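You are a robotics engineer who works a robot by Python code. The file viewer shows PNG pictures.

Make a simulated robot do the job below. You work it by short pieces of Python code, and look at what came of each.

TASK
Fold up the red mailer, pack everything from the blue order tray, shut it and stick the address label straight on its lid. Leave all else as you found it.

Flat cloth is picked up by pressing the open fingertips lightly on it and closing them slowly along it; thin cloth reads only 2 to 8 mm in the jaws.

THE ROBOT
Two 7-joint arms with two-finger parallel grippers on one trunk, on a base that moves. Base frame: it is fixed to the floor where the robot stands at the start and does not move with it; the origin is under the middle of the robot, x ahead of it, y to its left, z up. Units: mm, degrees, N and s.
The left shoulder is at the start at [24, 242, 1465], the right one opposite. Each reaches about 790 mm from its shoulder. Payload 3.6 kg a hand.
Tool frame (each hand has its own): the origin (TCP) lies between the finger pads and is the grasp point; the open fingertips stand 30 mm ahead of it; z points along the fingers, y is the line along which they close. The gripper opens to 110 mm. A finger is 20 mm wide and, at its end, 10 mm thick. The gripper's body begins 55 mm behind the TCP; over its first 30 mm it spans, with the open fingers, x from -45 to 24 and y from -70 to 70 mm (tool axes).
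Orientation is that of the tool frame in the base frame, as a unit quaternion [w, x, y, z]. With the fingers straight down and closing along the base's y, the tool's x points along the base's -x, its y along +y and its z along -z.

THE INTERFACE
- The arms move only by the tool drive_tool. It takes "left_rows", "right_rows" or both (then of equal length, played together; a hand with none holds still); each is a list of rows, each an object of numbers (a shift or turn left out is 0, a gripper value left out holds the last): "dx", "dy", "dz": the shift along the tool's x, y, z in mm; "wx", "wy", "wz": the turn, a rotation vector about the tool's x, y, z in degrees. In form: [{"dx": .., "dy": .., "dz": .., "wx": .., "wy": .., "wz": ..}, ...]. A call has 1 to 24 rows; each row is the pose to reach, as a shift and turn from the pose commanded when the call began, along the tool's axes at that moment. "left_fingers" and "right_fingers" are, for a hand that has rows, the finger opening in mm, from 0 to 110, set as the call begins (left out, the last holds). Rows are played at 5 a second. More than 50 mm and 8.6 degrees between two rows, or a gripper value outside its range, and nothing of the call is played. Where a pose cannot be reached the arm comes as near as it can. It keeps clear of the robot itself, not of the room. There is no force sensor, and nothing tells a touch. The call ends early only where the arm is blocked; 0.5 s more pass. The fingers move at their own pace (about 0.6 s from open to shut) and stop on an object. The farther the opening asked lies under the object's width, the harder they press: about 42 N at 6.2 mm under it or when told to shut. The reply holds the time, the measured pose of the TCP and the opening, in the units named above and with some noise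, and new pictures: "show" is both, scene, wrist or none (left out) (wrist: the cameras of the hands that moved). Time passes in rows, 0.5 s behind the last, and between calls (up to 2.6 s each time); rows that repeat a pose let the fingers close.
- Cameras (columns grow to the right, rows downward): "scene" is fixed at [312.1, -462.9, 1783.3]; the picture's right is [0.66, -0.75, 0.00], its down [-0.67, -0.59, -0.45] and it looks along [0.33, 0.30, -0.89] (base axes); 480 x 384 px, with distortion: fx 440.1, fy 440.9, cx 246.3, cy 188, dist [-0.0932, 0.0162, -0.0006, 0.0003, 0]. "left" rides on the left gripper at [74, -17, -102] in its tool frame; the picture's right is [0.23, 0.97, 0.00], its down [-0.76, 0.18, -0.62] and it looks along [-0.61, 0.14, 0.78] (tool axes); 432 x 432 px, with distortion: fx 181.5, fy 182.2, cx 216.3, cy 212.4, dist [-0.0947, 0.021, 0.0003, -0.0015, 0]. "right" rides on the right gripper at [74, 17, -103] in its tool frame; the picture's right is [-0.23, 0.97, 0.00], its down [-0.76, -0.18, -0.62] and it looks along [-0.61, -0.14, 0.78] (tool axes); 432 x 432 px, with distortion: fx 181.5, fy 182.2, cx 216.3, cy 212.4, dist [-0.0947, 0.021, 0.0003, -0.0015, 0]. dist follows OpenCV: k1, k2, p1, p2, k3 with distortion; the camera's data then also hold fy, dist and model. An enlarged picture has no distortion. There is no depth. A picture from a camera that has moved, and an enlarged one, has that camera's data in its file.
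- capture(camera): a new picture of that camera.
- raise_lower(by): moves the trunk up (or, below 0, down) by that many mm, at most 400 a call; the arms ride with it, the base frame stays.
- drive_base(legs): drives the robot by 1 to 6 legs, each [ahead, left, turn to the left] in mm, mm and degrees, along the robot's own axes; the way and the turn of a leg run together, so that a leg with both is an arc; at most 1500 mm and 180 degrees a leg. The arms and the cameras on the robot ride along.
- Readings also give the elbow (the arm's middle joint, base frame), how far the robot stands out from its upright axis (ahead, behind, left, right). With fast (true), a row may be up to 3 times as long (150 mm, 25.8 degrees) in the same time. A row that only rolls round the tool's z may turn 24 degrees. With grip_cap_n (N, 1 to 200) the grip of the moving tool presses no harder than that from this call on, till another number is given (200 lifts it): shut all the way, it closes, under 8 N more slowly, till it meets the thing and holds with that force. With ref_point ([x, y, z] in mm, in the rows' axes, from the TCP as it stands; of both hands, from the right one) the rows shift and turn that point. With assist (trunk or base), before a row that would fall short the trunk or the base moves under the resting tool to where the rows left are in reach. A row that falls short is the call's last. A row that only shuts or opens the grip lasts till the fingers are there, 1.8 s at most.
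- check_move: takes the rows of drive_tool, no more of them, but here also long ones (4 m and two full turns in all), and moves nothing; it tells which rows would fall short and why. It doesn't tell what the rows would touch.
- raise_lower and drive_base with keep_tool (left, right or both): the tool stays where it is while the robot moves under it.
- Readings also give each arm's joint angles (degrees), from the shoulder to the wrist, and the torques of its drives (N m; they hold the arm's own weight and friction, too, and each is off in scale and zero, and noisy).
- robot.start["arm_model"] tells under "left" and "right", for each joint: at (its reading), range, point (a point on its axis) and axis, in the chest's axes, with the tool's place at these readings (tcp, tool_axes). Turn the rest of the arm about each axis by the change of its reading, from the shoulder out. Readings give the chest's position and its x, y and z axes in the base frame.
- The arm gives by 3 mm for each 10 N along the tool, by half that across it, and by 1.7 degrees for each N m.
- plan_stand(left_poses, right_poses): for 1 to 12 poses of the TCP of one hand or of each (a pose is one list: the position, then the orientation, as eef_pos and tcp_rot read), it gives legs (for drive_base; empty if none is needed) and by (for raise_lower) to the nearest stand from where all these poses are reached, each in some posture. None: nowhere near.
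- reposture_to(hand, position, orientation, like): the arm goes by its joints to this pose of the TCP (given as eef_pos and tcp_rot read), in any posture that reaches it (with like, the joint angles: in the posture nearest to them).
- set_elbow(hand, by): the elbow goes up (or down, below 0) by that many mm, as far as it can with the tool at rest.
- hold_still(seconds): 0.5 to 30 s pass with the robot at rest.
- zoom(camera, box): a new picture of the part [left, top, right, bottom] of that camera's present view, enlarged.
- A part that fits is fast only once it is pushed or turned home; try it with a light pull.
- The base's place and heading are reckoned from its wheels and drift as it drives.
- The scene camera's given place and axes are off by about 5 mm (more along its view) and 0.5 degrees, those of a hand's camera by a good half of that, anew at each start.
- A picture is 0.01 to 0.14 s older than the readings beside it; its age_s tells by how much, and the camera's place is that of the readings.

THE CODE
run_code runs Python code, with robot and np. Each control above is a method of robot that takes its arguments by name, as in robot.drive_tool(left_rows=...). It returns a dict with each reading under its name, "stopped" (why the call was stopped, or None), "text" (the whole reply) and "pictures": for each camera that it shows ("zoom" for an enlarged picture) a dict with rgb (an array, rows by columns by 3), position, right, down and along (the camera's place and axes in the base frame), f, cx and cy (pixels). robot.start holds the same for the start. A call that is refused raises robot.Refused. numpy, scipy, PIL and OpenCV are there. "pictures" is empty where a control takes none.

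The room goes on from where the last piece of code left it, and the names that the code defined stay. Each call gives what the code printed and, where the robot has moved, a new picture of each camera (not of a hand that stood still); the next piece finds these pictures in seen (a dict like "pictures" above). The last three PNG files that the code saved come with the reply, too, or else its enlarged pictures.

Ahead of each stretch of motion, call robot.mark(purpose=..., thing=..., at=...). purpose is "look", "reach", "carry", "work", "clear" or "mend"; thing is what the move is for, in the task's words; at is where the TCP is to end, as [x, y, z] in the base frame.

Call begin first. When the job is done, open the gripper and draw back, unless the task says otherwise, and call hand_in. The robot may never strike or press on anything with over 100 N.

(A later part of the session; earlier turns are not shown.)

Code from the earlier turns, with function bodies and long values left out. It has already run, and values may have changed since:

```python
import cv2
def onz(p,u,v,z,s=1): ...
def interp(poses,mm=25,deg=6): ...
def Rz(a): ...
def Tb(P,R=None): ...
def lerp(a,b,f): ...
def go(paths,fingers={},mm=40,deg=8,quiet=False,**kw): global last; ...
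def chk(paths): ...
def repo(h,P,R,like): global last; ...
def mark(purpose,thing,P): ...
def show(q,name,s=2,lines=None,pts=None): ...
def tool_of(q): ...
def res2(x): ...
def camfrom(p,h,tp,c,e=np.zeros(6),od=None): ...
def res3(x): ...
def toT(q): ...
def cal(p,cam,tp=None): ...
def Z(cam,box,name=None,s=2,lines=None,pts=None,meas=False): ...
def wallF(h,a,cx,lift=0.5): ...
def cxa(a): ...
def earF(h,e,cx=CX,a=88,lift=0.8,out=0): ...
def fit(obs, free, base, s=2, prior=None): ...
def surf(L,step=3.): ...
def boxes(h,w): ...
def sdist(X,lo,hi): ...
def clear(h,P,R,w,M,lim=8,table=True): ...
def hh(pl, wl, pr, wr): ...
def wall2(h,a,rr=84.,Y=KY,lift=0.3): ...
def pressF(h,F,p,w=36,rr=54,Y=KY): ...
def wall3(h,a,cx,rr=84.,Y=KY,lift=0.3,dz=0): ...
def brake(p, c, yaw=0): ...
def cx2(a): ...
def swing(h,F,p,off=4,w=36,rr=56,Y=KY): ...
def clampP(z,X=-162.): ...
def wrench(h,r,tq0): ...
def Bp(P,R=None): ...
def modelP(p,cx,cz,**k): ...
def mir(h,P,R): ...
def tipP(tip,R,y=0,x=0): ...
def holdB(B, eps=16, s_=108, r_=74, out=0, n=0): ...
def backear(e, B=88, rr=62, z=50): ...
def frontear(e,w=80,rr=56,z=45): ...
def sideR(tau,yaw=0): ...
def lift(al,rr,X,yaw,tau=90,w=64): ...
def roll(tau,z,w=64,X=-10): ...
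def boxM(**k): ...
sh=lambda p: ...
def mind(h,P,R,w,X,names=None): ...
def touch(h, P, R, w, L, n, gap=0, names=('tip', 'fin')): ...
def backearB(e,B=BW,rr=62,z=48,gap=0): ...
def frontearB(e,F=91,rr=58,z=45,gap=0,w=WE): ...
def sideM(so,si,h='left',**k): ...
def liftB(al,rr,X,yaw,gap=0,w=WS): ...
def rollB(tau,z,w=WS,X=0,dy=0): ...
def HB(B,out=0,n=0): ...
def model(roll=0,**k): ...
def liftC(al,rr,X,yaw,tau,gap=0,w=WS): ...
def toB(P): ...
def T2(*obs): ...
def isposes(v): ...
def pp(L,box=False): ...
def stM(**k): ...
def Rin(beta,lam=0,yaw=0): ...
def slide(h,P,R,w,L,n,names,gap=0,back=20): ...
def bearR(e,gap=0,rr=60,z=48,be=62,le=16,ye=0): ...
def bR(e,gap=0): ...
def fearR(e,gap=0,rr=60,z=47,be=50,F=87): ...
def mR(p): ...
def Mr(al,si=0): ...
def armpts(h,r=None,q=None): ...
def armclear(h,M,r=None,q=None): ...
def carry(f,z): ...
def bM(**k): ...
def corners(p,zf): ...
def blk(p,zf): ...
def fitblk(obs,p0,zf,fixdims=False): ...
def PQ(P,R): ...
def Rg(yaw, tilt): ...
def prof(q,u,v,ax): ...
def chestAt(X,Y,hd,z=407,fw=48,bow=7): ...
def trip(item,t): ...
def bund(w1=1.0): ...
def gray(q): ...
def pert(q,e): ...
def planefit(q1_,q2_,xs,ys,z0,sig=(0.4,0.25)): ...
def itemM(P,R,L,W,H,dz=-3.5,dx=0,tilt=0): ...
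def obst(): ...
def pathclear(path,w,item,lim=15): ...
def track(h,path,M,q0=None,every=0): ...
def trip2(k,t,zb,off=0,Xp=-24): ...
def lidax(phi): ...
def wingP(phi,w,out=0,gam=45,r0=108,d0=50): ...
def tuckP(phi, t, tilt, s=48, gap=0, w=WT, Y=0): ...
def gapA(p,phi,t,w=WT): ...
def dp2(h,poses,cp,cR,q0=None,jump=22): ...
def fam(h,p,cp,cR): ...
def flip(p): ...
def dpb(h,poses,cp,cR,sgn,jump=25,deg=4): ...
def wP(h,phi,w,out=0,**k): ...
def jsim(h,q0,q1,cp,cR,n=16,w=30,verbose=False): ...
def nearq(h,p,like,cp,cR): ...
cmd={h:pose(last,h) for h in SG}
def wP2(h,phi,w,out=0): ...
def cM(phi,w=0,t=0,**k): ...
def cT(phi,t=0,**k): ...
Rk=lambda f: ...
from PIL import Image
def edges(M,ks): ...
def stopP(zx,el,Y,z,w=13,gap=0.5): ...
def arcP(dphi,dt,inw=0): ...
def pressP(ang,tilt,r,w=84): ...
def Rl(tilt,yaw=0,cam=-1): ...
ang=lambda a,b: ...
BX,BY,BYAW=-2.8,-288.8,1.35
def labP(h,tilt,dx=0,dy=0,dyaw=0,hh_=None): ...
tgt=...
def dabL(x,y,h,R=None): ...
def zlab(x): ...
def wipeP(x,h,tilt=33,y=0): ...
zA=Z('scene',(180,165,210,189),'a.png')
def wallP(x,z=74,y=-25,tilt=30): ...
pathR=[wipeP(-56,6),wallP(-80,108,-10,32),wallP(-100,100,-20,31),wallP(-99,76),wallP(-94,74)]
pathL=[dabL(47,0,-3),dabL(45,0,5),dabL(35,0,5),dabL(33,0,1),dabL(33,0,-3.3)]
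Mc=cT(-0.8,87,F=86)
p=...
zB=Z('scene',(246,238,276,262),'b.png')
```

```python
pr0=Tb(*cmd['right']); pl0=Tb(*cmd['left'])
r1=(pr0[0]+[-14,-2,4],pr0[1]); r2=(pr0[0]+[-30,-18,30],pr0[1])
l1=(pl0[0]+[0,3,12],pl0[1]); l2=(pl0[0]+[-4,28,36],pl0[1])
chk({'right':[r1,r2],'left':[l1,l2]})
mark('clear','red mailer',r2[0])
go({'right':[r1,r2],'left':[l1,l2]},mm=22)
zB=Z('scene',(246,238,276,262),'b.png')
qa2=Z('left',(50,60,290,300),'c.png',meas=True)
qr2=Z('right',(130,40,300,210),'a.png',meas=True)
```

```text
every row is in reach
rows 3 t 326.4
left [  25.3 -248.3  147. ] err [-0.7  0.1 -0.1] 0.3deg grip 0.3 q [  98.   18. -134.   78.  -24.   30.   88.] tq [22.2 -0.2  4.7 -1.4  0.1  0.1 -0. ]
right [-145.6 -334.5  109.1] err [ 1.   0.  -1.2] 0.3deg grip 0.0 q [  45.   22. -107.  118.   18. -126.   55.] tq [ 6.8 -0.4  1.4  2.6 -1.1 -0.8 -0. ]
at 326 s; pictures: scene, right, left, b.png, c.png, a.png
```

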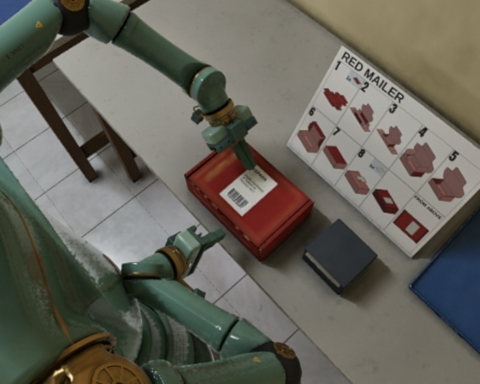

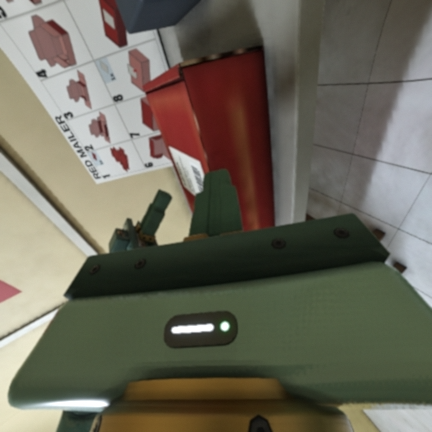

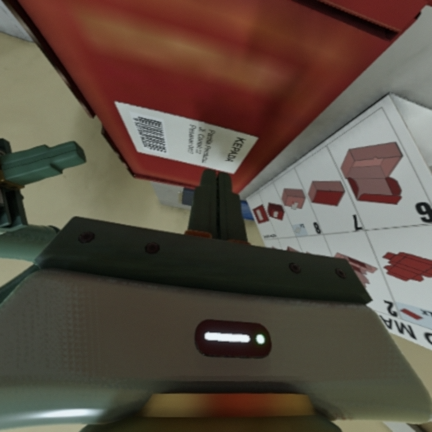

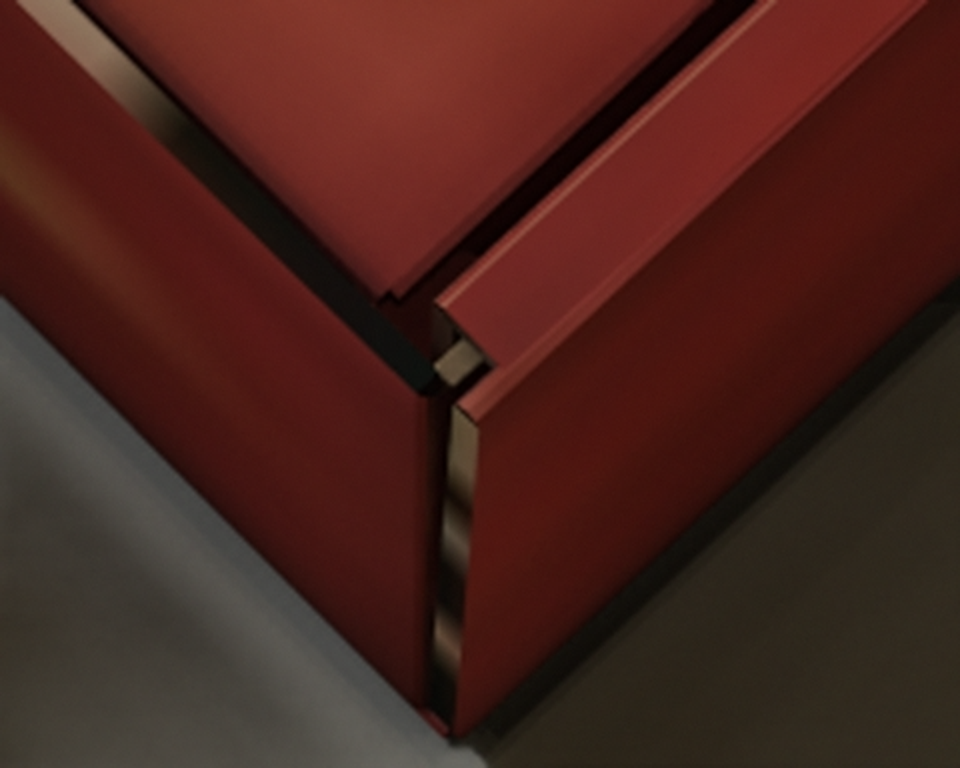

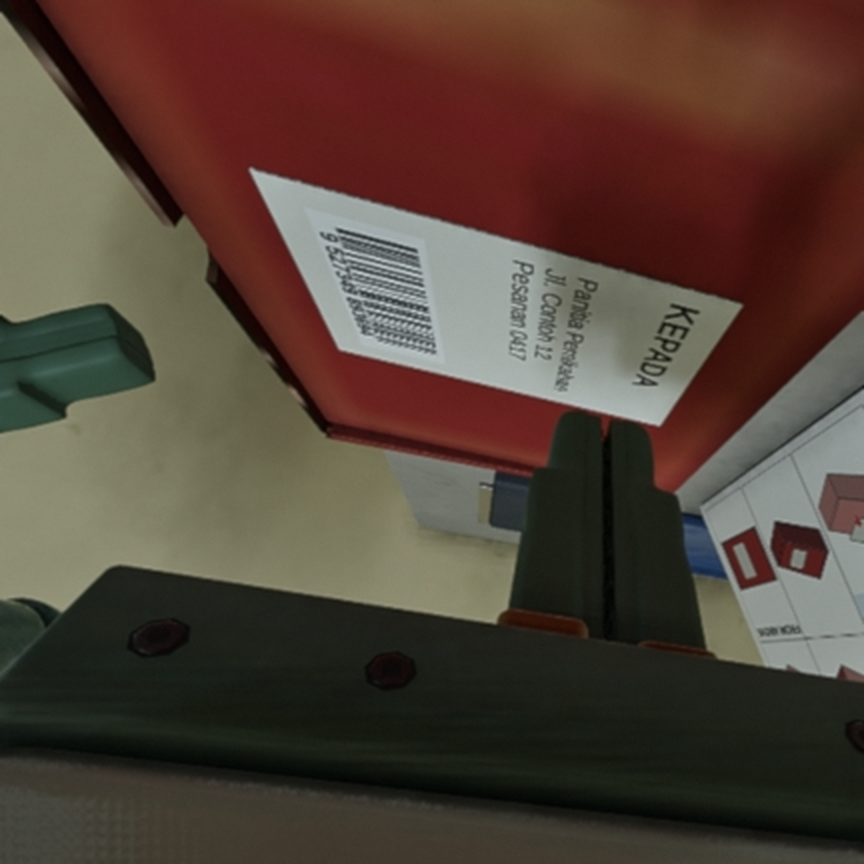

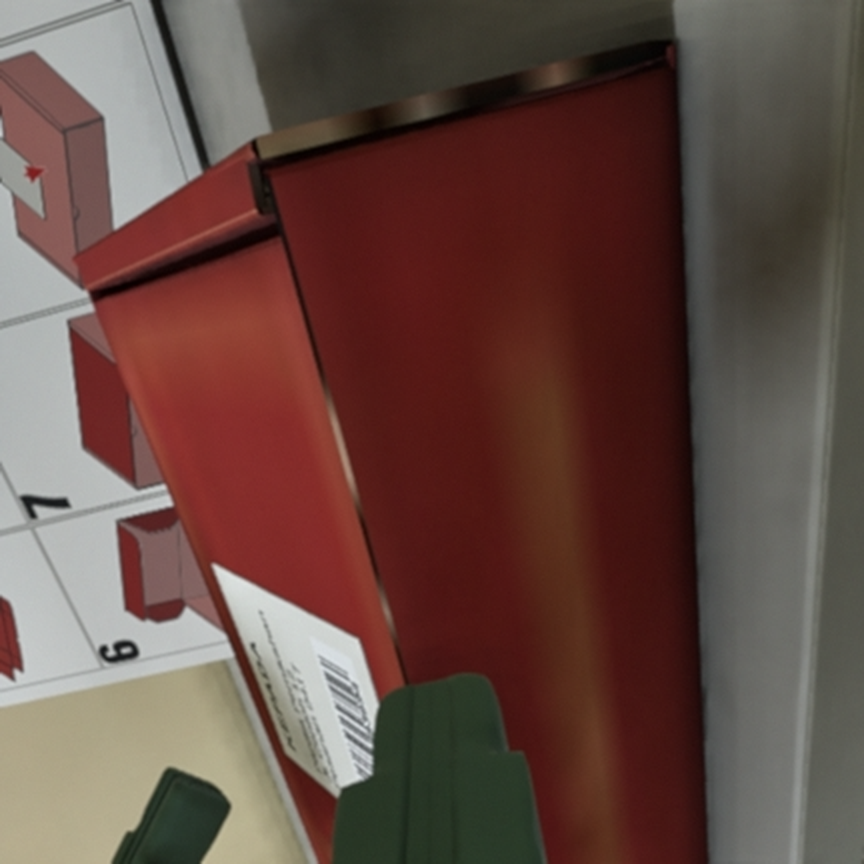

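```python
e1=Z('left',(108,80,188,160),'a.png',meas=True)
e2=Z('left',(182,105,262,185),'b.png',meas=True)
e3=Z('right',(165,140,215,190),'c.png',meas=True)
```

```text
at 326 s; pictures: a.png, b.png, c.png
```

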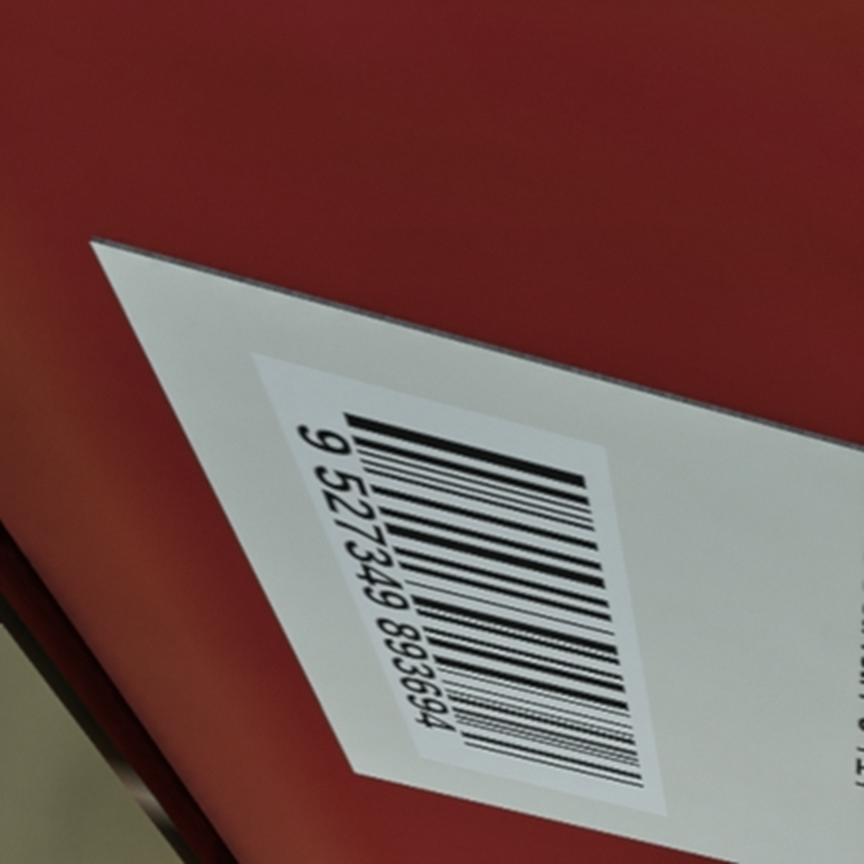

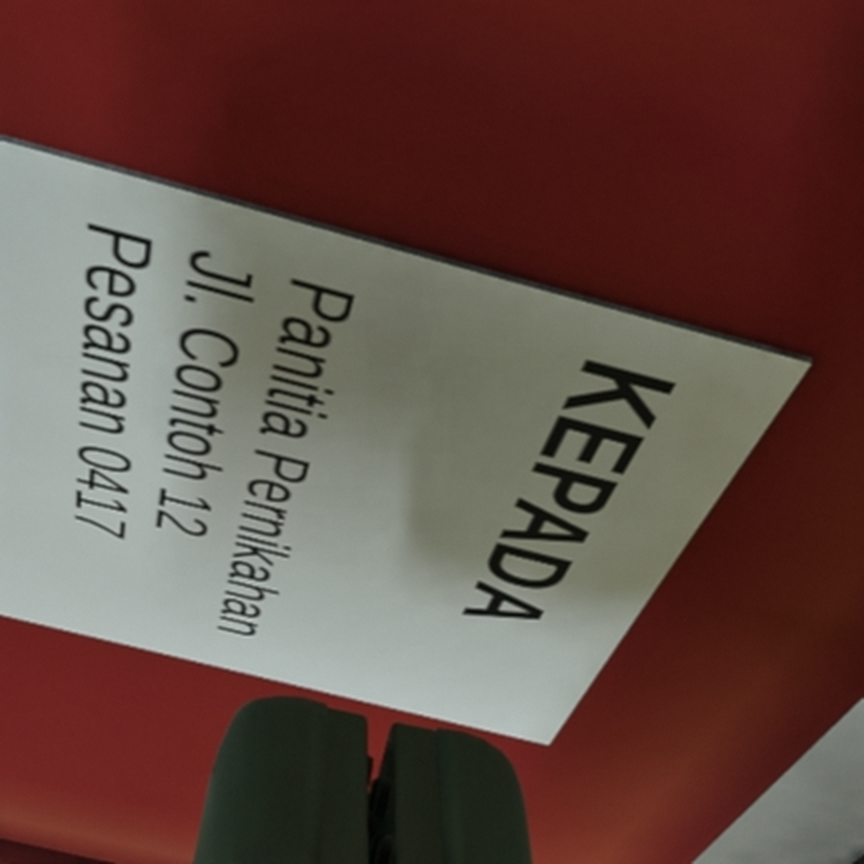

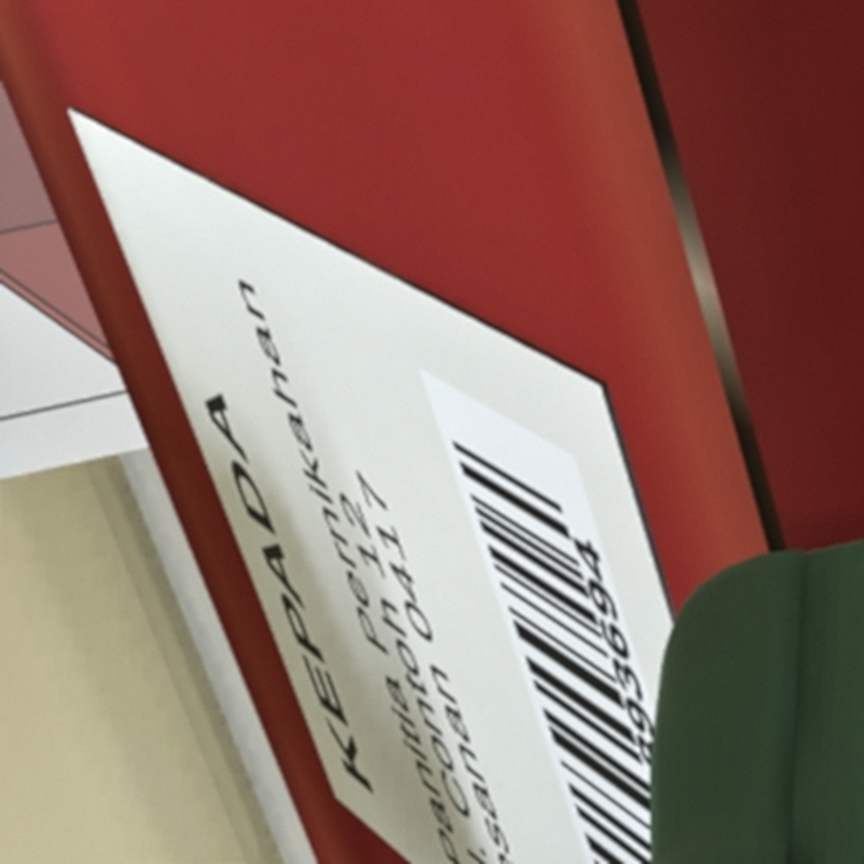

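```python
pr0=Tb(*cmd['right']); pl0=Tb(*cmd['left'])
rF=(np.array([-140,-480,220.]),Rl(42,5)); lF=(np.array([-10,-70,250.]),pl0[1])
pathR=[lerp(pr0,rF,0.5),rF]; pathL=[lerp(pl0,lF,0.5),lF]
r=chk({'right':pathR,'left':pathL})
track('right',[pr0]+pathR,Mc); track('left',[pl0]+pathL,Mc)
print(clear('right',*pr0,70,Mc,lim=15),clear('left',*pl0,70,Mc,lim=15))
assert 'every row is in reach' in r['text']
mark('clear','red mailer',rF[0])
go({'right':pathR,'left':pathL},fingers={'right':70,'left':70},mm=35)
qs=Z('scene',(175,130,325,270),'a.png')
qt=Z('scene',(280,150,480,384),'b.png')
p=robot.capture(camera='scene')['pictures']['scene']
both=np.hstack([robot.start['pictures']['scene']['rgb'],p['rgb']]); Image.fromarray(both).resize((1728,691),Image.LANCZOS).save('c.png')
```

```text
right hand would fall short: row 1, 2 (row 1: the arm would meet the robot's body; short by 91.0 mm and 6.0 degrees; the last pose is in reach with the trunk moved by 50.0 mm; with assist the robot looks for a place from which the rows are in reach)
noIK [-141.7 -443.6  192.6]
forearm-lid (np.float64(214.0), array([  26., -248.,  147.]), array([-134.,   36.,  474.])) elbow minY (0,) margin (np.float64(0.0), np.int64(3), array([  -3., -106.,  229.])) end [ 119.   46. -144.   96.  -34.   46.   78.]
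[] []
Traceback (most recent call last):
  File "code236", line 7, in <module>
    assert 'every row is in reach' in r['text']
           ^^^^^^^^^^^^^^^^^^^^^^^^^^^^^^^^^^^^
AssertionError
at 326 s; pictures: scene
```

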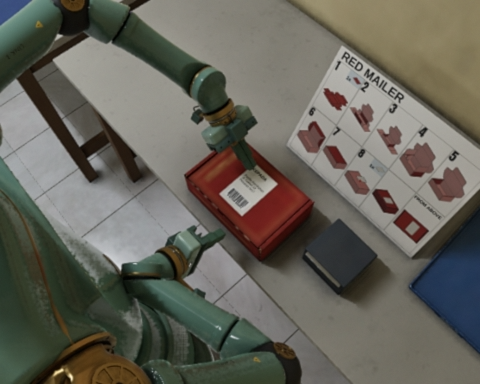

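```python
rF=(np.array([-100,-570,210.]),Rl(18,0)); lF=(np.array([0,-80,235.]),pl0[1])
rM=(np.array([-128,-430,165.]),Rl(24,0.6))
pathR=[rM,rF]; pathL=[lerp(pl0,lF,0.45),lF]
r=chk({'right':pathR,'left':pathL})
track('right',[pr0]+pathR,Mc); track('left',[pl0]+pathL,Mc)
print(min(min([c[2] for c in clear('right',*p,70,Mc,lim=60)] or [60]) for p in interp([pr0]+pathR,10,5)))
assert 'every row is in reach' in r['text']
mark('clear','red mailer',rF[0])
go({'right':pathR,'left':pathL},fingers={'right':70,'left':70},mm=35)
qs=Z('scene',(175,130,325,270),'a.png')
qt=Z('scene',(280,150,480,384),'b.png')
p=robot.capture(camera='scene')['pictures']['scene']
both=np.hstack([robot.start['pictures']['scene']['rgb'],p['rgb']]); Image.fromarray(both).resize((1728,691),Image.LANCZOS).save('c.png')
```

```text
every row is in reach
forearm-lid (np.float64(253.0), array([-147., -334.,  110.]), array([-248., -617.,  250.])) elbow minY (np.float64(-816.0), array([-100., -570.,  210.])) margin (np.float64(5.0), np.int64(4), array([-105., -547.,  202.])) end [  61.   72. -113.  138.  -13.  -89.   47.]
forearm-lid (np.float64(214.0), array([  26., -248.,  147.]), array([-134.,   36.,  474.])) elbow minY (0,) margin (np.float64(1.0), np.int64(3), array([  3., -99., 225.])) end [ 117.   42. -145.   93.  -28.   44.   75.]
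35.7
rows 9 t 328.7
left [ -0.8 -79.1 235.1] err [-0.8  0.9  0.1] 0.3deg grip 70.8 q [ 106.   50. -127.   94.  -52.   50.   89.] tq [19.9 -1.1  5.5 -0.7  0.2  0.1  0.1]
right [ -98.8 -569.5  209.6] err [ 1.2  0.5 -0.4] 0.2deg grip 70.1 q [  70.   71. -123.  138.  -12.  -92.   52.] tq [ 6.1  3.4  1.8  1.8 -1.  -0.8 -0.1]
at 329 s; pictures: scene, right, left, a.png, b.png, c.png
```

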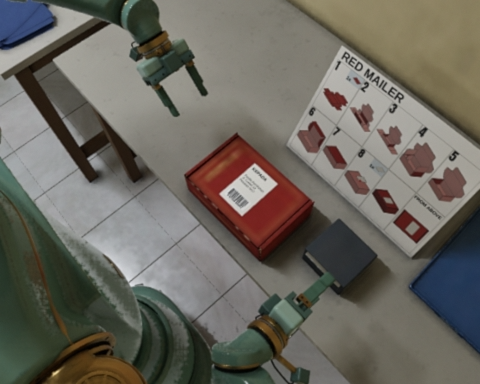

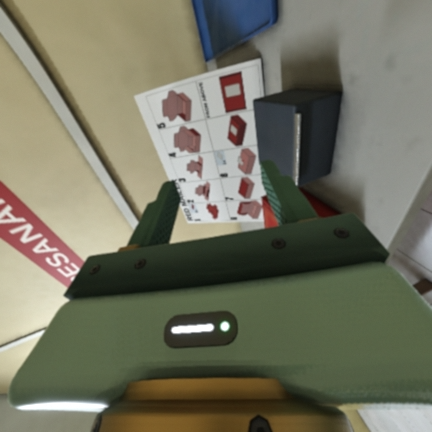

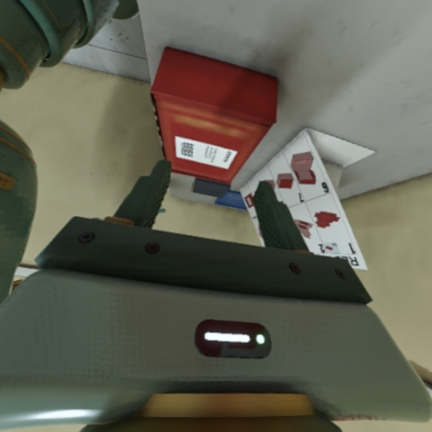

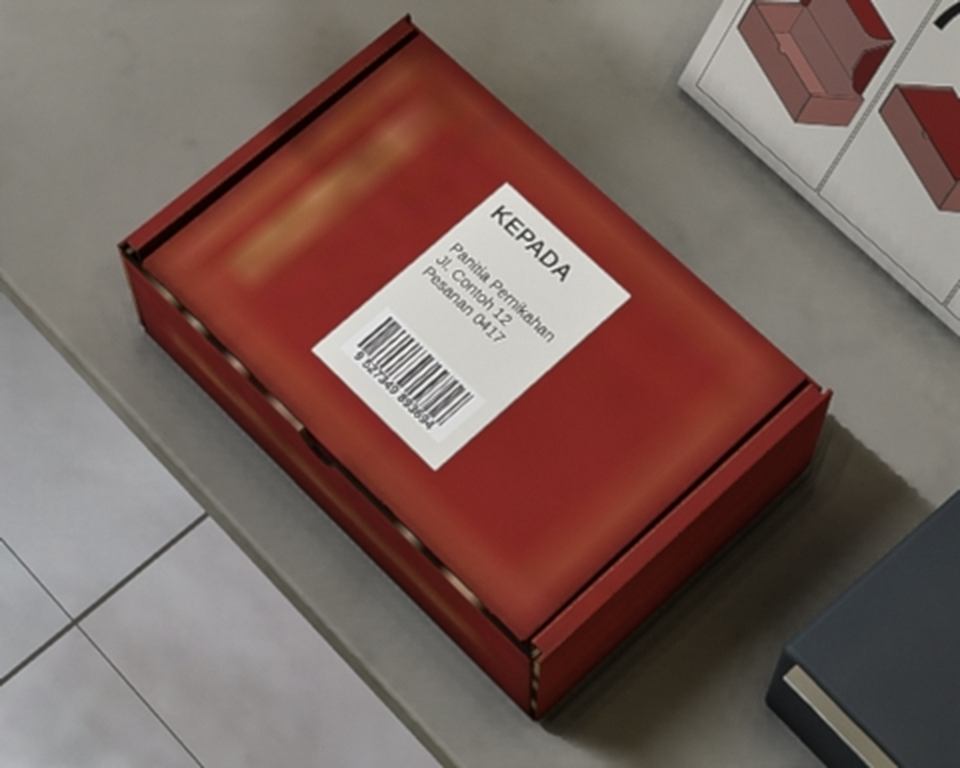

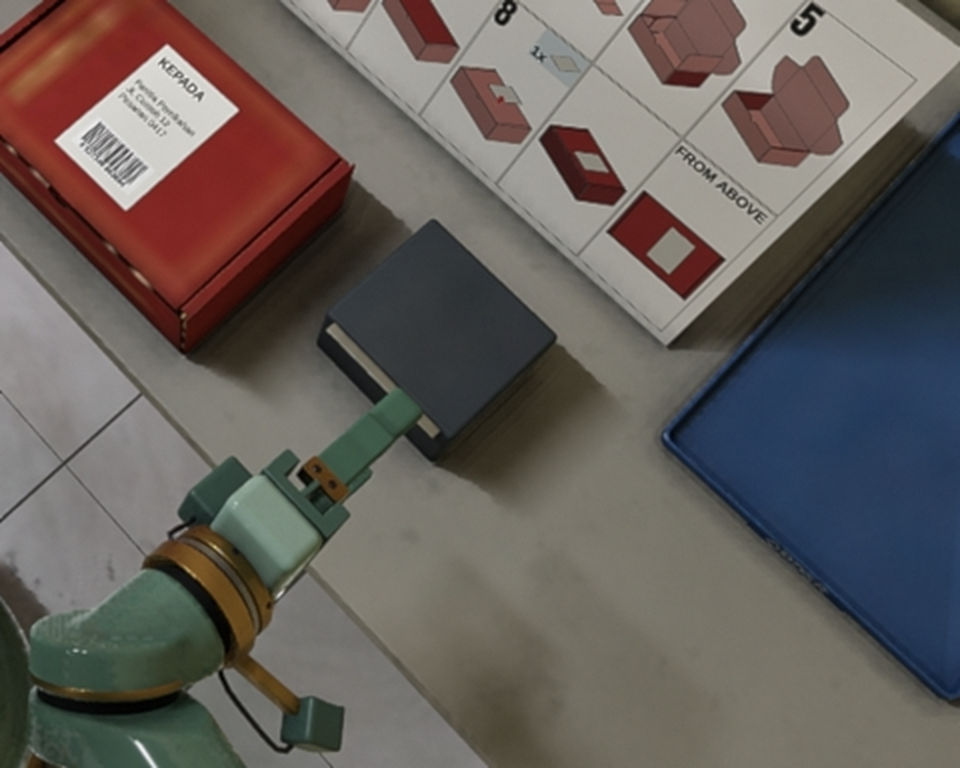

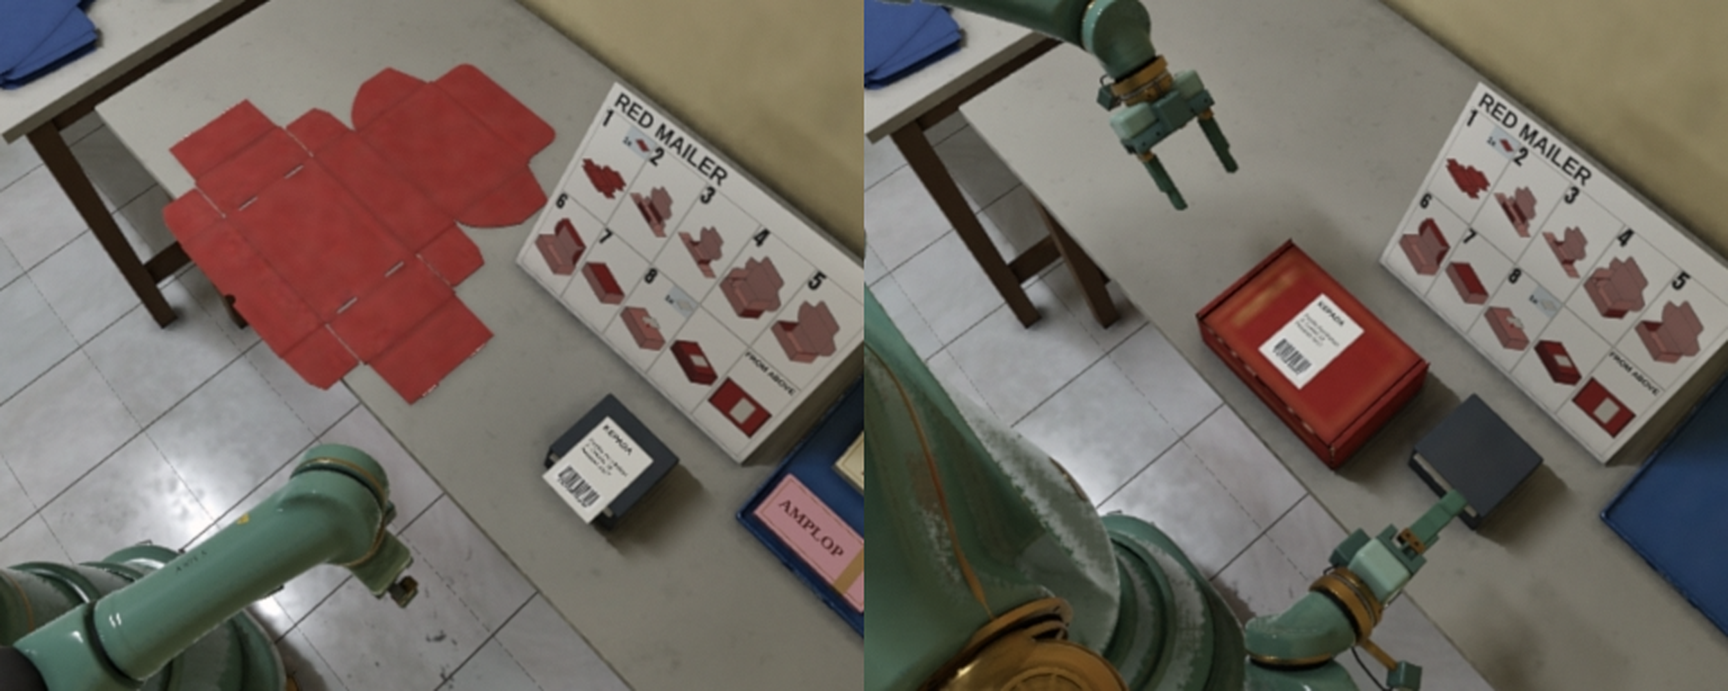

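```python
qf=Z('scene',(210,155,295,240),'a.png')
g=cv2.cvtColor(qf['rgb'],cv2.COLOR_RGB2HSV); m=((g[...,1]<70)&(g[...,2]>150)).astype(np.uint8)
m=cv2.morphologyEx(m,cv2.MORPH_CLOSE,np.ones((5,5),np.uint8))
cs,_=cv2.findContours(m,cv2.RETR_EXTERNAL,cv2.CHAIN_APPROX_NONE); c=max(cs,key=cv2.contourArea)
ap=cv2.approxPolyDP(c,6,True)[:,0]
LB=np.array([toB(onz(qf,u*2+0.5,v*2+0.5,85,2)) for u,v in ap]); print(LB.round(1),'centre',LB.mean(0).round(1))
for a_,b_ in zip(LB,np.roll(LB,1,0)): print(round((ang(a_,b_)+45)%90-45,2),end=' ')
Z('right',(170,0,300,80),'b.png',meas=True)
```

```text
[[ 57.2  36.5  85. ]
 [-57.2  36.2  85. ]
 [-58.2 -39.   85. ]
 [ 56.6 -38.8  85. ]] centre [-0.4 -1.3 85. ]
-0.49 0.14 -0.75 0.12
at 329 s; pictures: a.png, b.png
```

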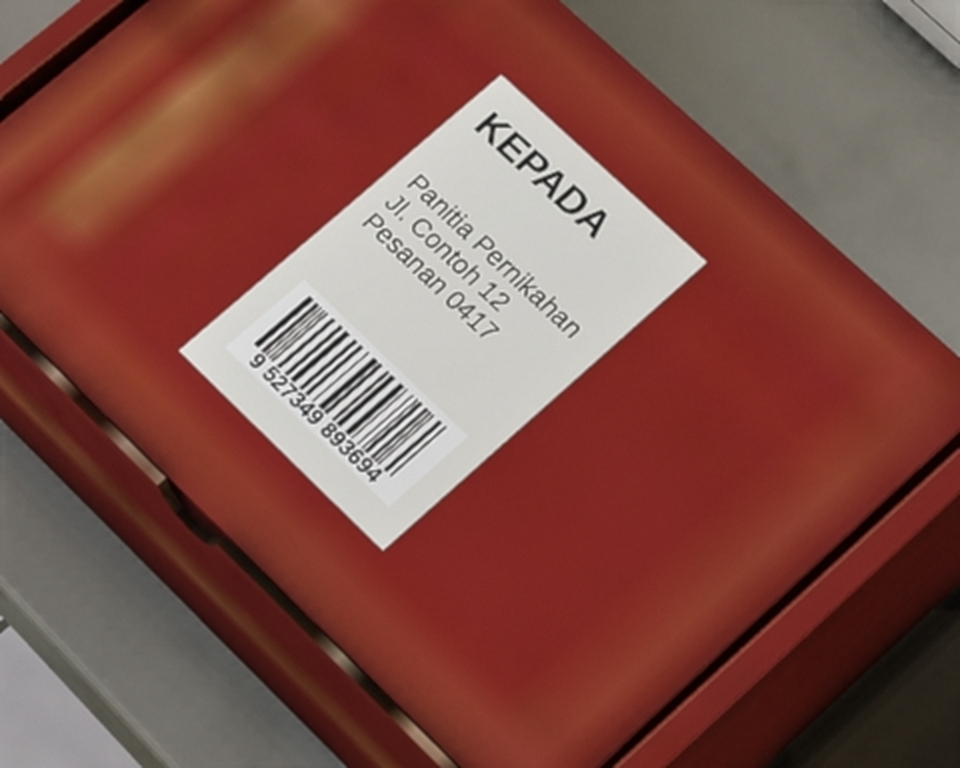

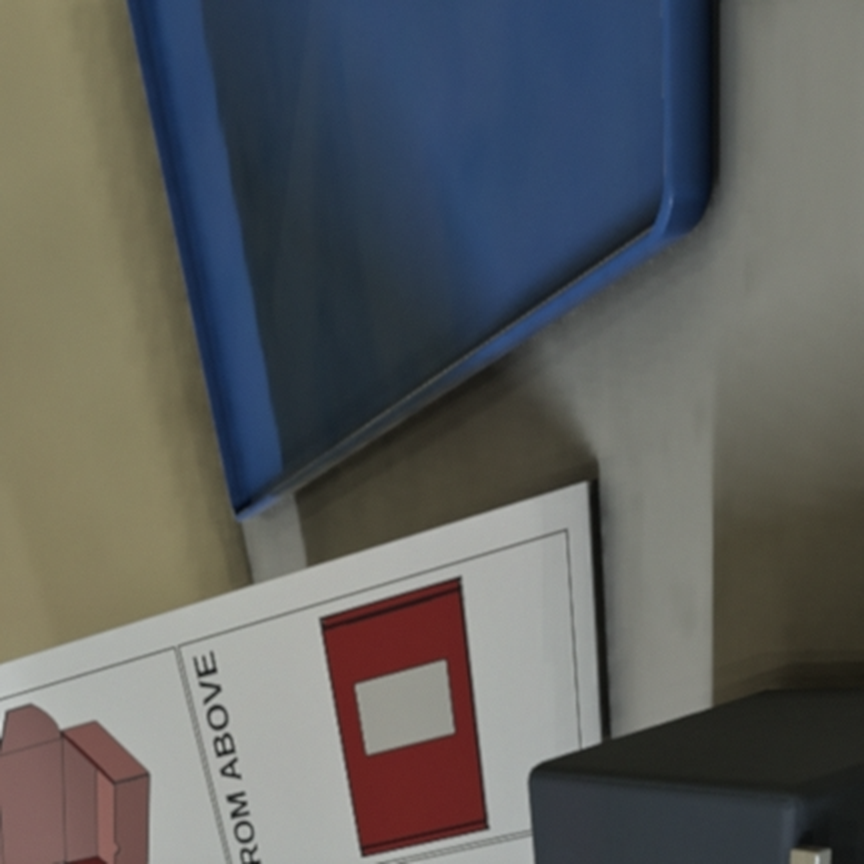

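Request:
hand_in()

```text
Handed in.
```

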